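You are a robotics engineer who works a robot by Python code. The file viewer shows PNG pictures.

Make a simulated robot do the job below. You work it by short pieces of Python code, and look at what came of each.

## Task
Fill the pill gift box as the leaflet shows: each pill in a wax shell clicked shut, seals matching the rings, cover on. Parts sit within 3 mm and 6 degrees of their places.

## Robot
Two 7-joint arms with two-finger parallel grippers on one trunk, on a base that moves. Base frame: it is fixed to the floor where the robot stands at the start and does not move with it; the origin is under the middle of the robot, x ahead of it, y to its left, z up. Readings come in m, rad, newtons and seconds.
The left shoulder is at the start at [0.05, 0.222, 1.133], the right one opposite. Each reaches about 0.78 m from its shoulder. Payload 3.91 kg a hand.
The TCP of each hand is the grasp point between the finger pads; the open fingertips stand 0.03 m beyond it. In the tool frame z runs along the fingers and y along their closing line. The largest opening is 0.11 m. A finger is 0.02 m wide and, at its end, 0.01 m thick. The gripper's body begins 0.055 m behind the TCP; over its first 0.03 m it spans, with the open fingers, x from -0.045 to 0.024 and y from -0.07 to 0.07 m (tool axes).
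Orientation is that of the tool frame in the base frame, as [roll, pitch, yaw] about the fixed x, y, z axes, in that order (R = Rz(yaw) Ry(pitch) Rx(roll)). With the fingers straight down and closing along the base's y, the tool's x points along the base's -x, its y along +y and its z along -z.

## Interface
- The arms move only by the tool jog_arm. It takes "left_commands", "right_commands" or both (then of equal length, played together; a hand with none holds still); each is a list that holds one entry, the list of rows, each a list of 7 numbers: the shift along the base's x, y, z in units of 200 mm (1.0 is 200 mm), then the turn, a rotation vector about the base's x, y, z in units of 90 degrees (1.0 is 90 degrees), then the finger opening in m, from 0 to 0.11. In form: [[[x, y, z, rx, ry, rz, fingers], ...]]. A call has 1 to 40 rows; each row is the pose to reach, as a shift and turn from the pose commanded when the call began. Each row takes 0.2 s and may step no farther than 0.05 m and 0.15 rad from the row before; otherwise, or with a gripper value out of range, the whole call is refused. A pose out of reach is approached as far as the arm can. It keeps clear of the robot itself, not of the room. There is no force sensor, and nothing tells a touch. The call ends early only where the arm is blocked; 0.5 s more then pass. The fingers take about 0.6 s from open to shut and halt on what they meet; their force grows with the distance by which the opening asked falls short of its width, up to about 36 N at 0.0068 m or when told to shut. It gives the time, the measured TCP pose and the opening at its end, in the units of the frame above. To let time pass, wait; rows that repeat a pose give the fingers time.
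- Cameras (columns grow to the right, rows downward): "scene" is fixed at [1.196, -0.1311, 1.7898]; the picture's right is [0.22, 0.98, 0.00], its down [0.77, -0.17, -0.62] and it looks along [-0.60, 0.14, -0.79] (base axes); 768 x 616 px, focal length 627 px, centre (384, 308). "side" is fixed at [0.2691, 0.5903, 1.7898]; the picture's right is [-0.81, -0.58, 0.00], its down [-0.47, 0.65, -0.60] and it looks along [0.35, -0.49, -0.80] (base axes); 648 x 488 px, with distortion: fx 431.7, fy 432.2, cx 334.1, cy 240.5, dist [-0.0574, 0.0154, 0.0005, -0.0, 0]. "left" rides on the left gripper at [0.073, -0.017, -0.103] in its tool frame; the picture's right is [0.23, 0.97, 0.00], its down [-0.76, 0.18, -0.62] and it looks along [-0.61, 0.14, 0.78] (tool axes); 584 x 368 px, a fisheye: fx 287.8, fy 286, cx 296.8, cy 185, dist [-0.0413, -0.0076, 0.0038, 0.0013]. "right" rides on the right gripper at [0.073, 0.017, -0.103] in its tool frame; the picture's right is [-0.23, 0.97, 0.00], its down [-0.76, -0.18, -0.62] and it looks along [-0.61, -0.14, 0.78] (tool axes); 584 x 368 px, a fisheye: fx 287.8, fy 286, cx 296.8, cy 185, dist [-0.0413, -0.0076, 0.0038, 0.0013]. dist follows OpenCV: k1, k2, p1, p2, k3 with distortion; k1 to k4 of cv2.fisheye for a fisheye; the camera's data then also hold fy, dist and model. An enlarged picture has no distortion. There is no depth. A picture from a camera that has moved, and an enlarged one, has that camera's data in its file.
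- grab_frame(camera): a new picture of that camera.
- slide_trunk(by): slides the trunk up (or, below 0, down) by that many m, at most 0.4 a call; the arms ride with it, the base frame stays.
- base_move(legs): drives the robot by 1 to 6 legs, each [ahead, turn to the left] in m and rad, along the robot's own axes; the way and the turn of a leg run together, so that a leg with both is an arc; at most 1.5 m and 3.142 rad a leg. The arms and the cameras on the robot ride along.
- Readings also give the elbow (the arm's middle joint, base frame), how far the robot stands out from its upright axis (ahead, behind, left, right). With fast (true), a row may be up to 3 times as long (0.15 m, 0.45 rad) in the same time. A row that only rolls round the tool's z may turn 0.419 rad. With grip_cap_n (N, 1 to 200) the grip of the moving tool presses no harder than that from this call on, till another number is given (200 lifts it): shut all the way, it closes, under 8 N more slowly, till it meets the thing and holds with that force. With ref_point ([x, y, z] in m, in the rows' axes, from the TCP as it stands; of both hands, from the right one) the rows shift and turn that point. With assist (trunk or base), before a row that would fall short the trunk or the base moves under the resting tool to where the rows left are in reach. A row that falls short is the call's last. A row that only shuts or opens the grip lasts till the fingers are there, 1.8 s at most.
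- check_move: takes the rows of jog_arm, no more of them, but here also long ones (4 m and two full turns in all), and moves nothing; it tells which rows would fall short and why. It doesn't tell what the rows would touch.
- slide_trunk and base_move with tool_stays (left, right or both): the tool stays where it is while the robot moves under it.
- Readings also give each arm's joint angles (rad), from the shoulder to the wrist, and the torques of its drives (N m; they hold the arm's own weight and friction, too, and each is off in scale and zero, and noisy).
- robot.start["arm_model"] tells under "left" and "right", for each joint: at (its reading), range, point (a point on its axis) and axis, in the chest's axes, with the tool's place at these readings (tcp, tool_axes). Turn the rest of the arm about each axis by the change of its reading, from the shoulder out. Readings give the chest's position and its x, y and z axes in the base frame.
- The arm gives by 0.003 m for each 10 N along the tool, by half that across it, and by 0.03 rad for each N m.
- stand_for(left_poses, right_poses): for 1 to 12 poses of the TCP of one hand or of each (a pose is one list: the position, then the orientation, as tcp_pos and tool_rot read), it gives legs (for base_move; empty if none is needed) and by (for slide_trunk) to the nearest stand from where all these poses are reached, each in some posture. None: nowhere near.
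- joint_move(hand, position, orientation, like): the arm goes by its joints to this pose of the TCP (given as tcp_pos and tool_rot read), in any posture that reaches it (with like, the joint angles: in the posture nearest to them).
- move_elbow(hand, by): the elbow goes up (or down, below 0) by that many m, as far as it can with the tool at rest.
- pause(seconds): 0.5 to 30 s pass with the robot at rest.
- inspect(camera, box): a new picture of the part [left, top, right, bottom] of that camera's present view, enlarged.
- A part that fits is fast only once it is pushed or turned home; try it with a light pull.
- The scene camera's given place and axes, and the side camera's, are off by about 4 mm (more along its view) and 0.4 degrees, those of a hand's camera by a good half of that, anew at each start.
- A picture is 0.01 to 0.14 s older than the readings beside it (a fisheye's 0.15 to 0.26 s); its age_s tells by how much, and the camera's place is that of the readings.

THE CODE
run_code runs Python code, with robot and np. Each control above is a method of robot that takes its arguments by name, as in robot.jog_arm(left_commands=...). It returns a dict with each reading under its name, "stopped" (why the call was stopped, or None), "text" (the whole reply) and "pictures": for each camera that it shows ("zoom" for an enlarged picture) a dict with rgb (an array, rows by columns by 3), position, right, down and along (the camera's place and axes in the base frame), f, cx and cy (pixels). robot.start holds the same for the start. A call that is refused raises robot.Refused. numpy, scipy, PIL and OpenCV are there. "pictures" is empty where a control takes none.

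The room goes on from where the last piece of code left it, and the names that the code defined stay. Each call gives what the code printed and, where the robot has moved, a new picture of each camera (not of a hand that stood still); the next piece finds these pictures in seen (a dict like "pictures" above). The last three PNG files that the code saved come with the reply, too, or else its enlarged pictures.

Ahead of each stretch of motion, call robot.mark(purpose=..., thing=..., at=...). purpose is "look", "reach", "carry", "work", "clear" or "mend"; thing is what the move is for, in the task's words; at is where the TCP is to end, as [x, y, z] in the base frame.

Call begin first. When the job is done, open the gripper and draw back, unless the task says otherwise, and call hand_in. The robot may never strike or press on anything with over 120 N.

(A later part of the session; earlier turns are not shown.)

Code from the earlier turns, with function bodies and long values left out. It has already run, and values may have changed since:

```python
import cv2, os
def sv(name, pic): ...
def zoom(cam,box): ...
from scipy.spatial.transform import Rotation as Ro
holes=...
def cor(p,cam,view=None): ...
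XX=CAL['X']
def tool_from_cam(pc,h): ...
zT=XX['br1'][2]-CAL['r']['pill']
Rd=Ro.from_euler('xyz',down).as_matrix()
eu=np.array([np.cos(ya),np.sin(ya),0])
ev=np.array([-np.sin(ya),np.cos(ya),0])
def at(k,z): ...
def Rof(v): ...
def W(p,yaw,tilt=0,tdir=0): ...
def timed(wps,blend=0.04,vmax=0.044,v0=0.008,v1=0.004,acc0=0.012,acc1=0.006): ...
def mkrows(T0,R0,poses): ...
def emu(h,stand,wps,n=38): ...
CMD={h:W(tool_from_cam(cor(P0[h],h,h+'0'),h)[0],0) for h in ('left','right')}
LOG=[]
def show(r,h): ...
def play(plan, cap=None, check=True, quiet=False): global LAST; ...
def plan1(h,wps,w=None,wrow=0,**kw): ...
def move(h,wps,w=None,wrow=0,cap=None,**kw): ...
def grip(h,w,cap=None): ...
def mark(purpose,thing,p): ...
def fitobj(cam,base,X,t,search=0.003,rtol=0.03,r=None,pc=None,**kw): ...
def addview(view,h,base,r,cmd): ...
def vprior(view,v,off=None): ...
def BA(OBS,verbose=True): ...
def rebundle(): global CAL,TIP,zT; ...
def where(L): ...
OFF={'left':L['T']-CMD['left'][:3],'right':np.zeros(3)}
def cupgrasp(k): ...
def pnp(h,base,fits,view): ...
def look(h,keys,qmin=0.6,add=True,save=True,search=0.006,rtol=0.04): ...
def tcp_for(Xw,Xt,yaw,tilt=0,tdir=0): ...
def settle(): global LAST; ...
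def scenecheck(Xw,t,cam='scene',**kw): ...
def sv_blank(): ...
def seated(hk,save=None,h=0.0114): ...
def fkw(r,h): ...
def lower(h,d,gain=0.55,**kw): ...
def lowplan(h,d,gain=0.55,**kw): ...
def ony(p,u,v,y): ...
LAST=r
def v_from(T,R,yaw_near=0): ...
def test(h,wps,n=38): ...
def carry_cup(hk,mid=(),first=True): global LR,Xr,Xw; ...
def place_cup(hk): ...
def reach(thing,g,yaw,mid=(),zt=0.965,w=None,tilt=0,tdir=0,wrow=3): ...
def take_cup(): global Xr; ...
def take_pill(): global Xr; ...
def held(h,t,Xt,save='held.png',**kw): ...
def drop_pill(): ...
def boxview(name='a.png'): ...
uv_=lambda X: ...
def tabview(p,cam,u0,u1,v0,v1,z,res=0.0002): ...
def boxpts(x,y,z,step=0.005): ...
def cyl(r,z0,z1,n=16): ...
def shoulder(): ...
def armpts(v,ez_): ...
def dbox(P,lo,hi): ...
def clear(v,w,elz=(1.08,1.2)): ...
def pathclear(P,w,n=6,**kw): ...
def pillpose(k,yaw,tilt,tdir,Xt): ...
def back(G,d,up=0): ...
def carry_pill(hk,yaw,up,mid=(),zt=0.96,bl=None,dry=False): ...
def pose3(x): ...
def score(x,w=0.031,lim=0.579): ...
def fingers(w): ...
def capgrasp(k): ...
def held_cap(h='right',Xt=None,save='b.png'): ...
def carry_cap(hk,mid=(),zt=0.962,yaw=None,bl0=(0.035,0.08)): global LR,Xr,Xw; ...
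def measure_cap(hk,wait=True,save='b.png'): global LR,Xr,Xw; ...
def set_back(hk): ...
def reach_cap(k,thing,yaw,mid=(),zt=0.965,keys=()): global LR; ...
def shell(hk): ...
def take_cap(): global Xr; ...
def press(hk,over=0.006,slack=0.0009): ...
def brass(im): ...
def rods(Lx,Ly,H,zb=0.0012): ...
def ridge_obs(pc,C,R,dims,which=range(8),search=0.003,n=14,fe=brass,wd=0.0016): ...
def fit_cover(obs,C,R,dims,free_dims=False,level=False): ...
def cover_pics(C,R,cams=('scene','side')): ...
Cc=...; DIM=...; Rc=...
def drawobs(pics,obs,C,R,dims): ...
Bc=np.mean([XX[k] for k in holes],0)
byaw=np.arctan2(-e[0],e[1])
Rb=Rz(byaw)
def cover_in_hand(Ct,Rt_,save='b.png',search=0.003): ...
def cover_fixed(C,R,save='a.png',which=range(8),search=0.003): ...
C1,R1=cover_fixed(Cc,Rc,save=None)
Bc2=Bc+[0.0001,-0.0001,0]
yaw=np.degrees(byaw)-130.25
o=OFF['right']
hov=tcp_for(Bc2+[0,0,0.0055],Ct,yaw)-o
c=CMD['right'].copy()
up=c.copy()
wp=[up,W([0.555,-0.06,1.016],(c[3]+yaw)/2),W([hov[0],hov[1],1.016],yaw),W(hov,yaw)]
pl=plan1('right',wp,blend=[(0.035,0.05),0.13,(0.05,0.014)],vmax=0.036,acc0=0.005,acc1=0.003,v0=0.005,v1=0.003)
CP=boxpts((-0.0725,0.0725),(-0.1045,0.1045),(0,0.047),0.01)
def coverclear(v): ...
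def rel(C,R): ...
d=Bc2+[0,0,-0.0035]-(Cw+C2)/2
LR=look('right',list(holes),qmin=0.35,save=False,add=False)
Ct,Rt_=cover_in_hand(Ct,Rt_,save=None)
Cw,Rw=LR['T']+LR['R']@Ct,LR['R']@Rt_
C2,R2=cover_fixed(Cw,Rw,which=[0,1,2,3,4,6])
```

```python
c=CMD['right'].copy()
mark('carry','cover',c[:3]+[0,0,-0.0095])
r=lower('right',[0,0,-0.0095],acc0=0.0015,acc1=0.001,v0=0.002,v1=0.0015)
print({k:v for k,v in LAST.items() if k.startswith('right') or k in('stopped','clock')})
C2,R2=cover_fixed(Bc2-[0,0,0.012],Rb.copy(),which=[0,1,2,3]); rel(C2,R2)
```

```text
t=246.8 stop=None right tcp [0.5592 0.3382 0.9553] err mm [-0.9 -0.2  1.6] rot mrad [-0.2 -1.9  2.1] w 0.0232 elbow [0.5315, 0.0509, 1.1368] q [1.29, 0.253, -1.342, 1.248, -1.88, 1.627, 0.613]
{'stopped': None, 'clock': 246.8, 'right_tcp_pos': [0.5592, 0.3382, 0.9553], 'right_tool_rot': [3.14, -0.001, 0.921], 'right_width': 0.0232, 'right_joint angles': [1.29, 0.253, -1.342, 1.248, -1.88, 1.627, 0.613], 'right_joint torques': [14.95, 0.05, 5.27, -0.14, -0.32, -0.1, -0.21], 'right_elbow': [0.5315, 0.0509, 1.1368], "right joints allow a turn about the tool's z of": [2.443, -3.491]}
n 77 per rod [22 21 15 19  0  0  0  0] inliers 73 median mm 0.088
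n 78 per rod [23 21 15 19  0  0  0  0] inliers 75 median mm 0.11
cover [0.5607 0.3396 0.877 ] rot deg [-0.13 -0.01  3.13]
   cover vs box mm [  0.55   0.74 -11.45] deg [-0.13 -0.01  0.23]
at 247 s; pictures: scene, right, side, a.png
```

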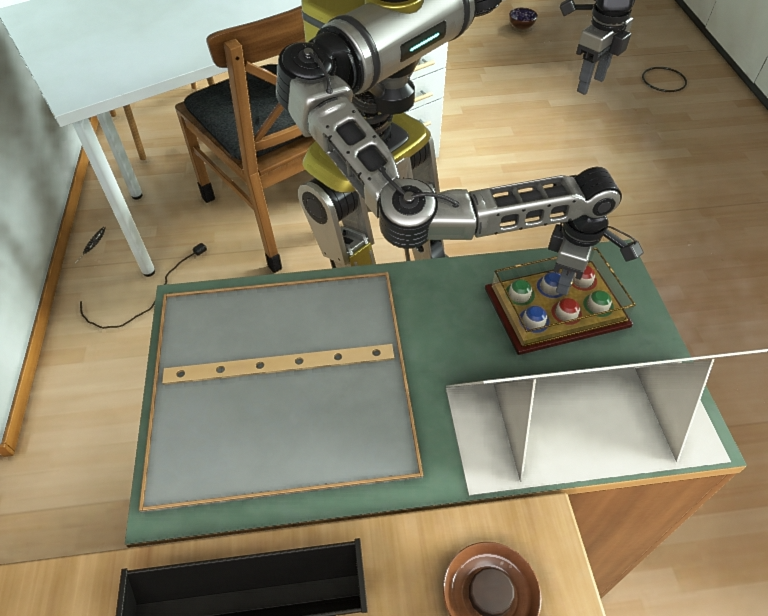

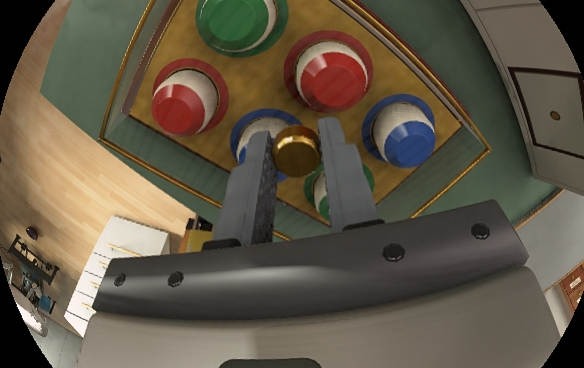

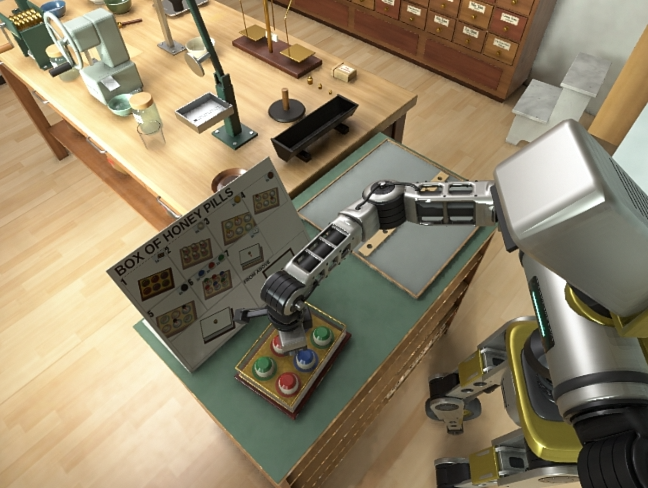

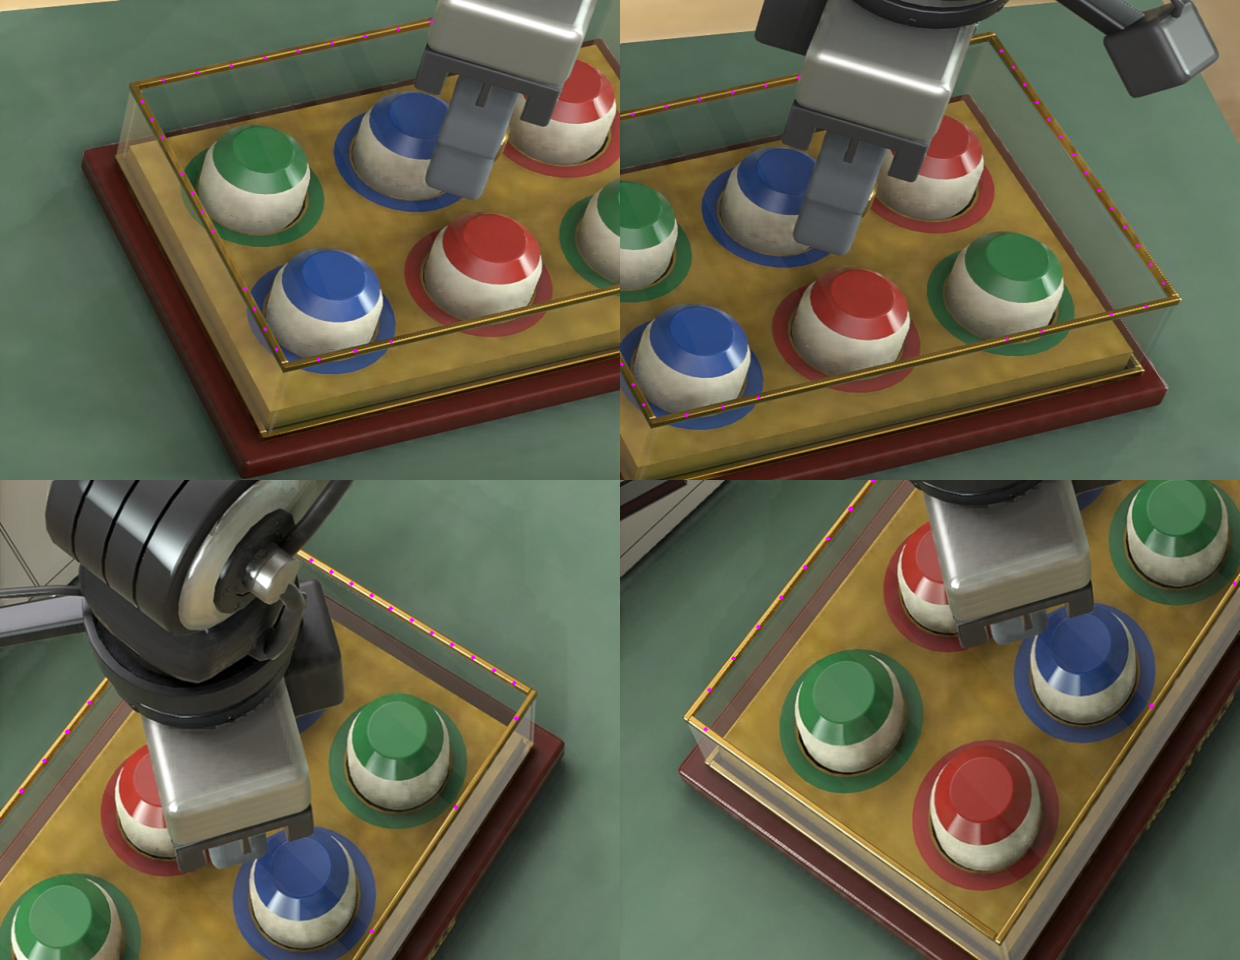

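```python
a=robot.inspect(camera='scene',box=[480,290,560,360])['pictures']['zoom']['rgb']
b=robot.inspect(camera='scene',box=[570,285,650,355])['pictures']['zoom']['rgb']
c_=robot.inspect(camera='side',box=[225,350,325,430])['pictures']['zoom']['rgb']
d_=robot.inspect(camera='side',box=[190,225,300,350])['pictures']['zoom']['rgb']
print(a.shape,b.shape,c_.shape,d_.shape)
sv('a.png',np.hstack([cv2.resize(a,(700,612)),cv2.resize(b,(700,612))]))
sv('b.png',np.hstack([cv2.resize(c_,(765,612)),cv2.resize(d_,(539,612))]))
print(DIM)
```

```text
(616, 768, 3) (616, 768, 3) (488, 648, 3) (488, 648, 3)
[0.1423 0.2061 0.046 ]
at 247 s; pictures: a.png, b.png
```

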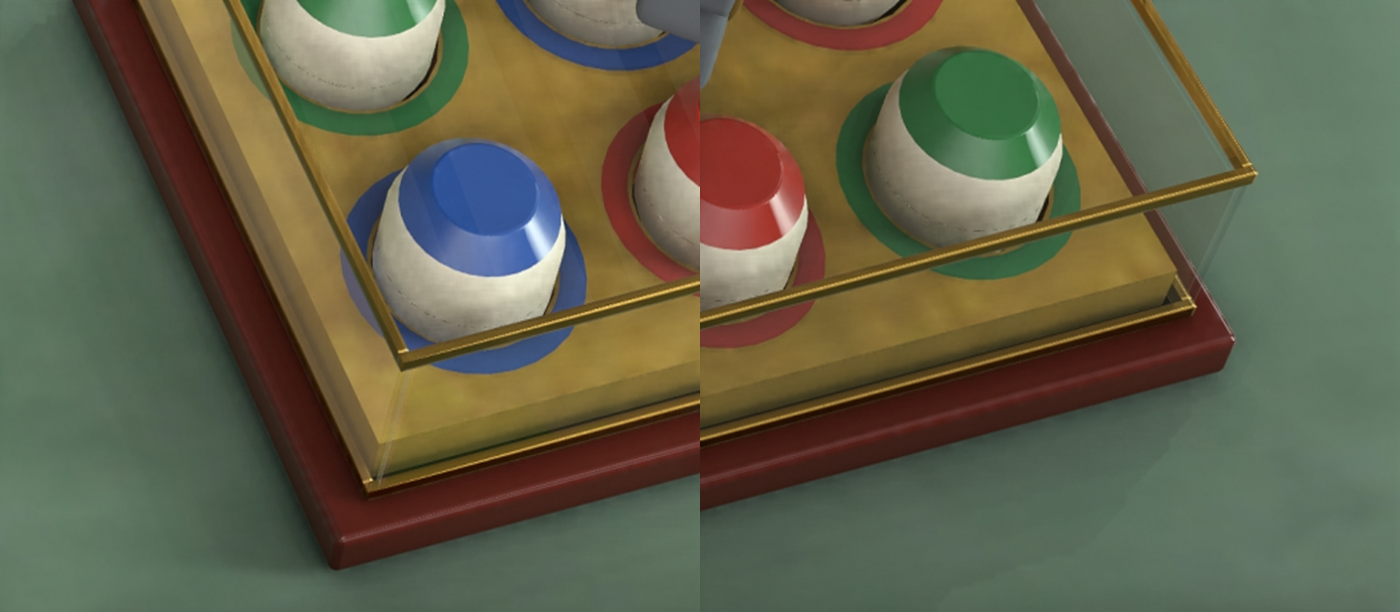

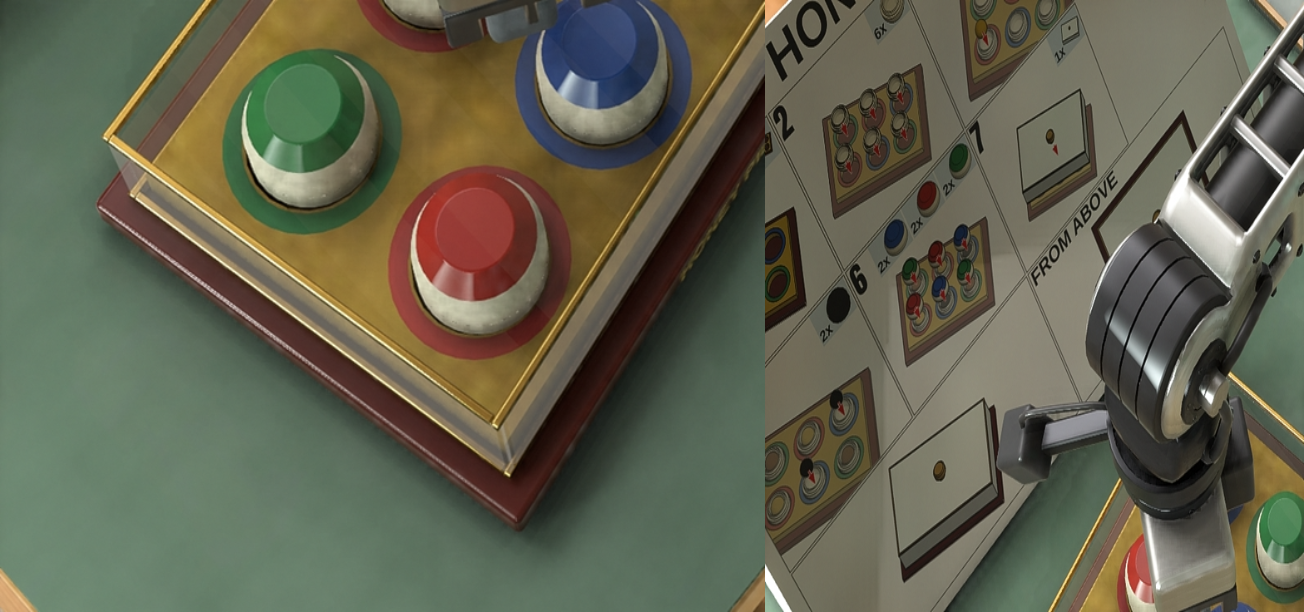

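```python
c=CMD['right'].copy(); print(c)
c0=c.copy(); c0[2]+=0.0017
up=c0.copy(); up[2]+=0.05
end=W([0.50,0.14,1.07],-135)
P,ws=plan1('right',[up,end],0.05,0,blend=0.03)
print(np.round(P,4)); print(ws)
```

```text
[   0.5601    0.3384    0.9537 -127.3488    0.        0.    ]
[[   0.5601    0.3384    0.9663 -127.3488    0.        0.    ]
 [   0.5596    0.3367    0.989  -127.4139    0.        0.    ]
 [   0.5533    0.3159    1.0124 -128.2164    0.        0.    ]
 [   0.5421    0.2791    1.0247 -129.6366    0.        0.    ]
 [   0.5318    0.2451    1.0358 -130.9476    0.        0.    ]
 [   0.523     0.2158    1.0453 -132.0769    0.        0.    ]
 [   0.5155    0.1912    1.0533 -133.0247    0.        0.    ]
 [   0.5095    0.1713    1.0598 -133.7909    0.        0.    ]
 [   0.5049    0.1562    1.0647 -134.3754    0.        0.    ]
 [   0.5017    0.1457    1.0681 -134.7784    0.        0.    ]
 [   0.5       0.14      1.07   -135.        0.        0.    ]]
[0.05 0.05 0.05 0.05 0.05 0.05 0.05 0.05 0.05 0.05 0.05]
at 247 s; pictures: none, as the robot has not moved
```

```python
mark('clear','cover',end)
Pp=timed([c0,up,end],blend=0.03)
PP=np.vstack([c0,c0,Pp]); WW=np.r_[0.032,0.05,np.full(len(Pp),0.05)]
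r=play({'right':(PP,WW)})
C2,R2=cover_fixed(C2,R2); rel(C2,R2)
```

```text
t=249.8 stop=None right tcp [0.4999 0.1391 1.0714] err mm [-0.1 -0.9  1.4] rot mrad [ 1.  -6.1 -1.4] w 0.05 elbow [0.5491, -0.1354, 1.1941] q [1.457, 0.918, -1.253, 2.168, -1.508, 1.796, 1.04]
n 102 per rod [26 30 15 24  0  0  0  7] inliers 92 median mm 0.087
n 102 per rod [26 30 15 24  0  0  0  7] inliers 92 median mm 0.052
cover [0.5607 0.3396 0.877 ] rot deg [-0.12 -0.09  3.11]
   cover vs box mm [  0.58   0.73 -11.45] deg [-0.12 -0.09  0.21]
at 250 s; pictures: scene, right, side, a.png
```

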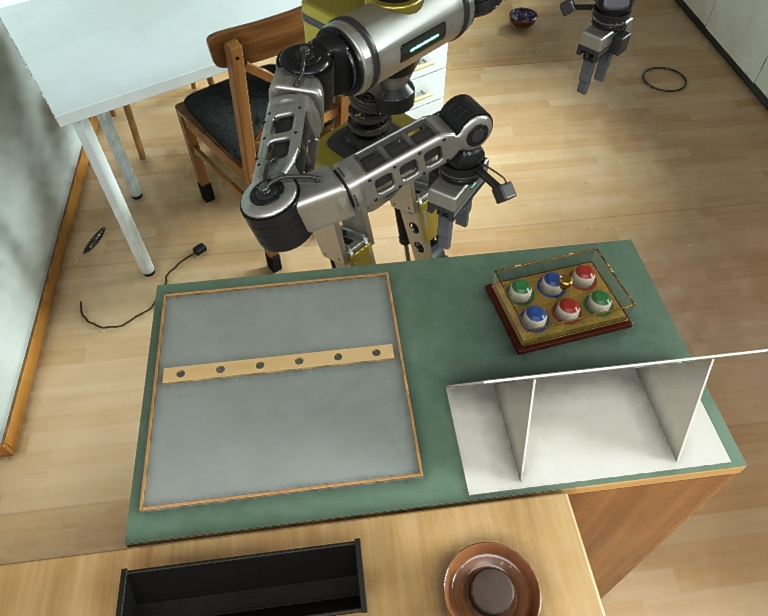

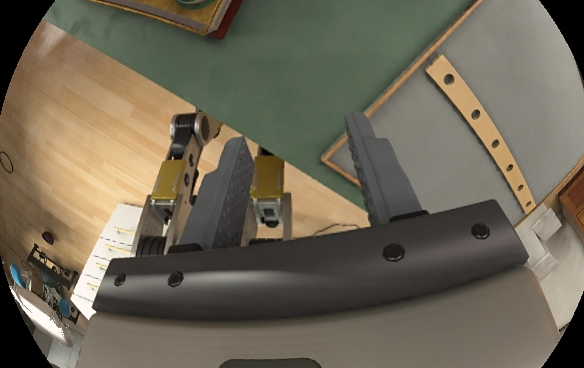

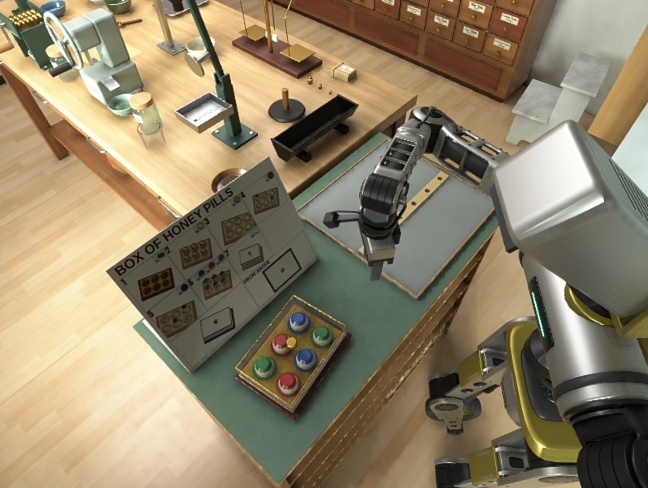

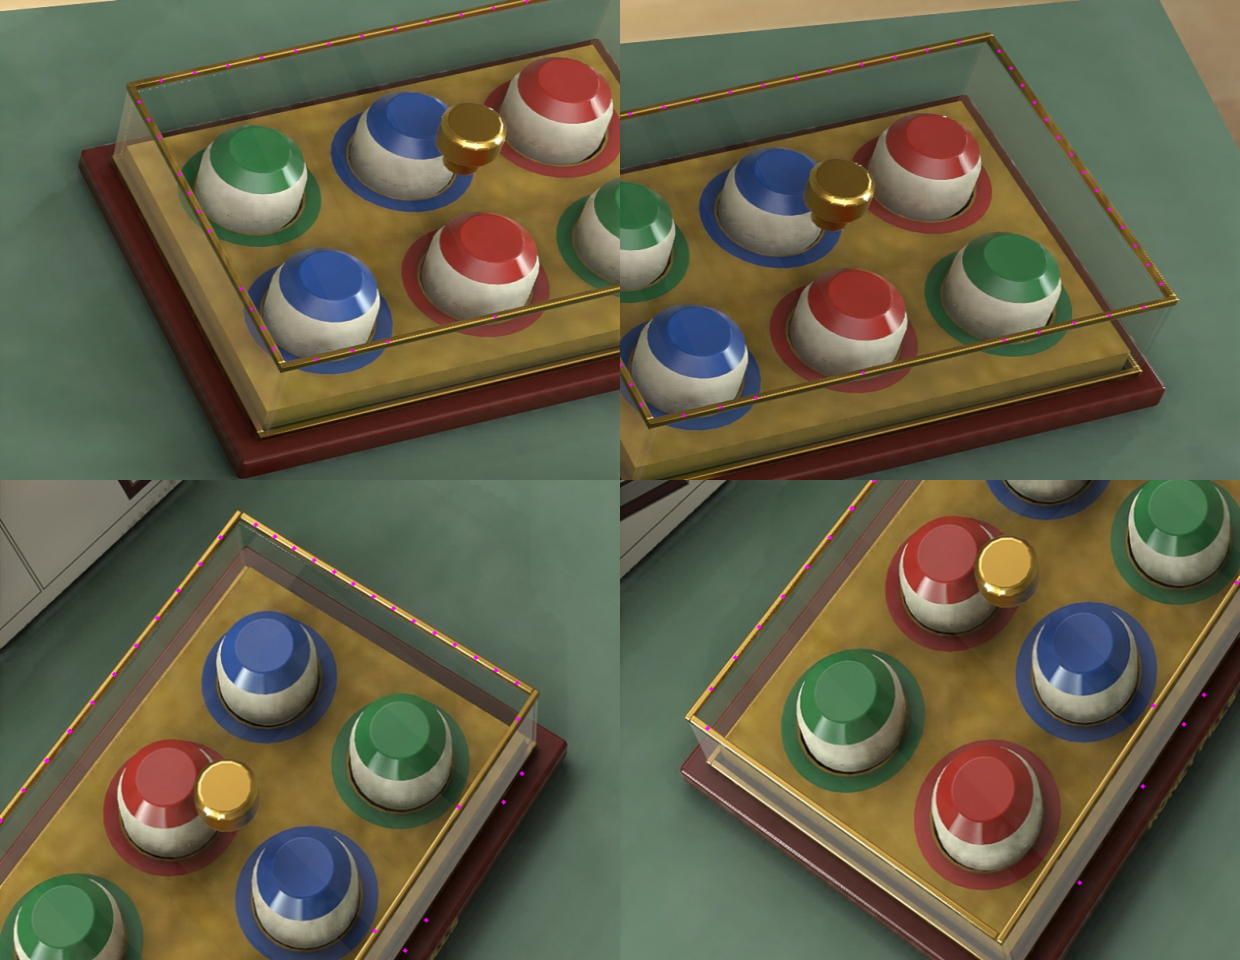

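```python
C2,R2=cover_fixed(C2,R2,which=[0,1,2,3],save=None); rel(C2,R2)
for hk in ['g1','b1','r1','b2','r2','g2']:
    try:
        print(hk); shell(hk)
    except Exception as e: print(hk,'err',e)
d_=robot.inspect(camera='side',box=[100,150,330,380])['pictures']['zoom']['rgb']
e_=robot.inspect(camera='side',box=[220,285,370,425])['pictures']['zoom']['rgb']
sv('b.png',np.hstack([d_,e_]))
```

```text
n 95 per rod [26 30 15 24  0  0  0  0] inliers 92 median mm 0.057
n 95 per rod [26 30 15 24  0  0  0  0] inliers 92 median mm 0.044
cover [0.5608 0.3396 0.877 ] rot deg [-0.12 -0.09  3.11]
   cover vs box mm [  0.6    0.73 -11.44] deg [-0.12 -0.09  0.21]
g1
g1 seal minus ring mm [-0.05 -0.77 21.18] miss 0.05
b1
b1 seal minus ring mm [ 0.05 -0.13 20.87] miss 0.1
r1
r1 seal minus ring mm [-0.83 -0.19 21.06] miss 0.02
b2
b2 seal minus ring mm [ 0.68 -0.6  21.06] miss 0.05
r2
r2 seal minus ring mm [ 0.36 -0.13 20.94] miss 0.04
g2
g2 seal minus ring mm [-0.21 -0.71 21.11] miss 0.03
at 250 s; pictures: b.png
```

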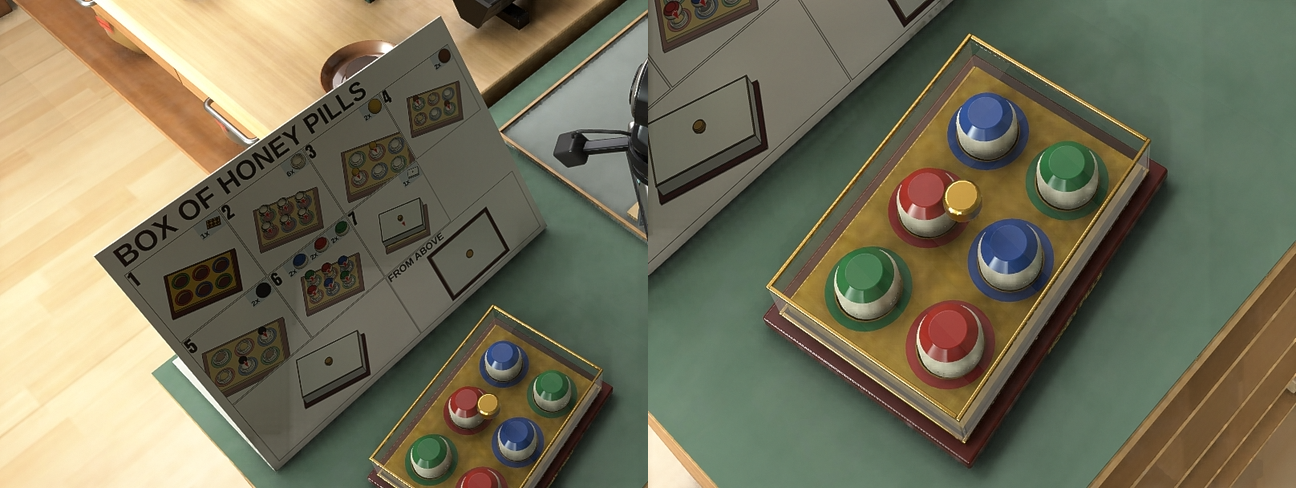

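Request:
hand_in()

```text
Handed in.
```

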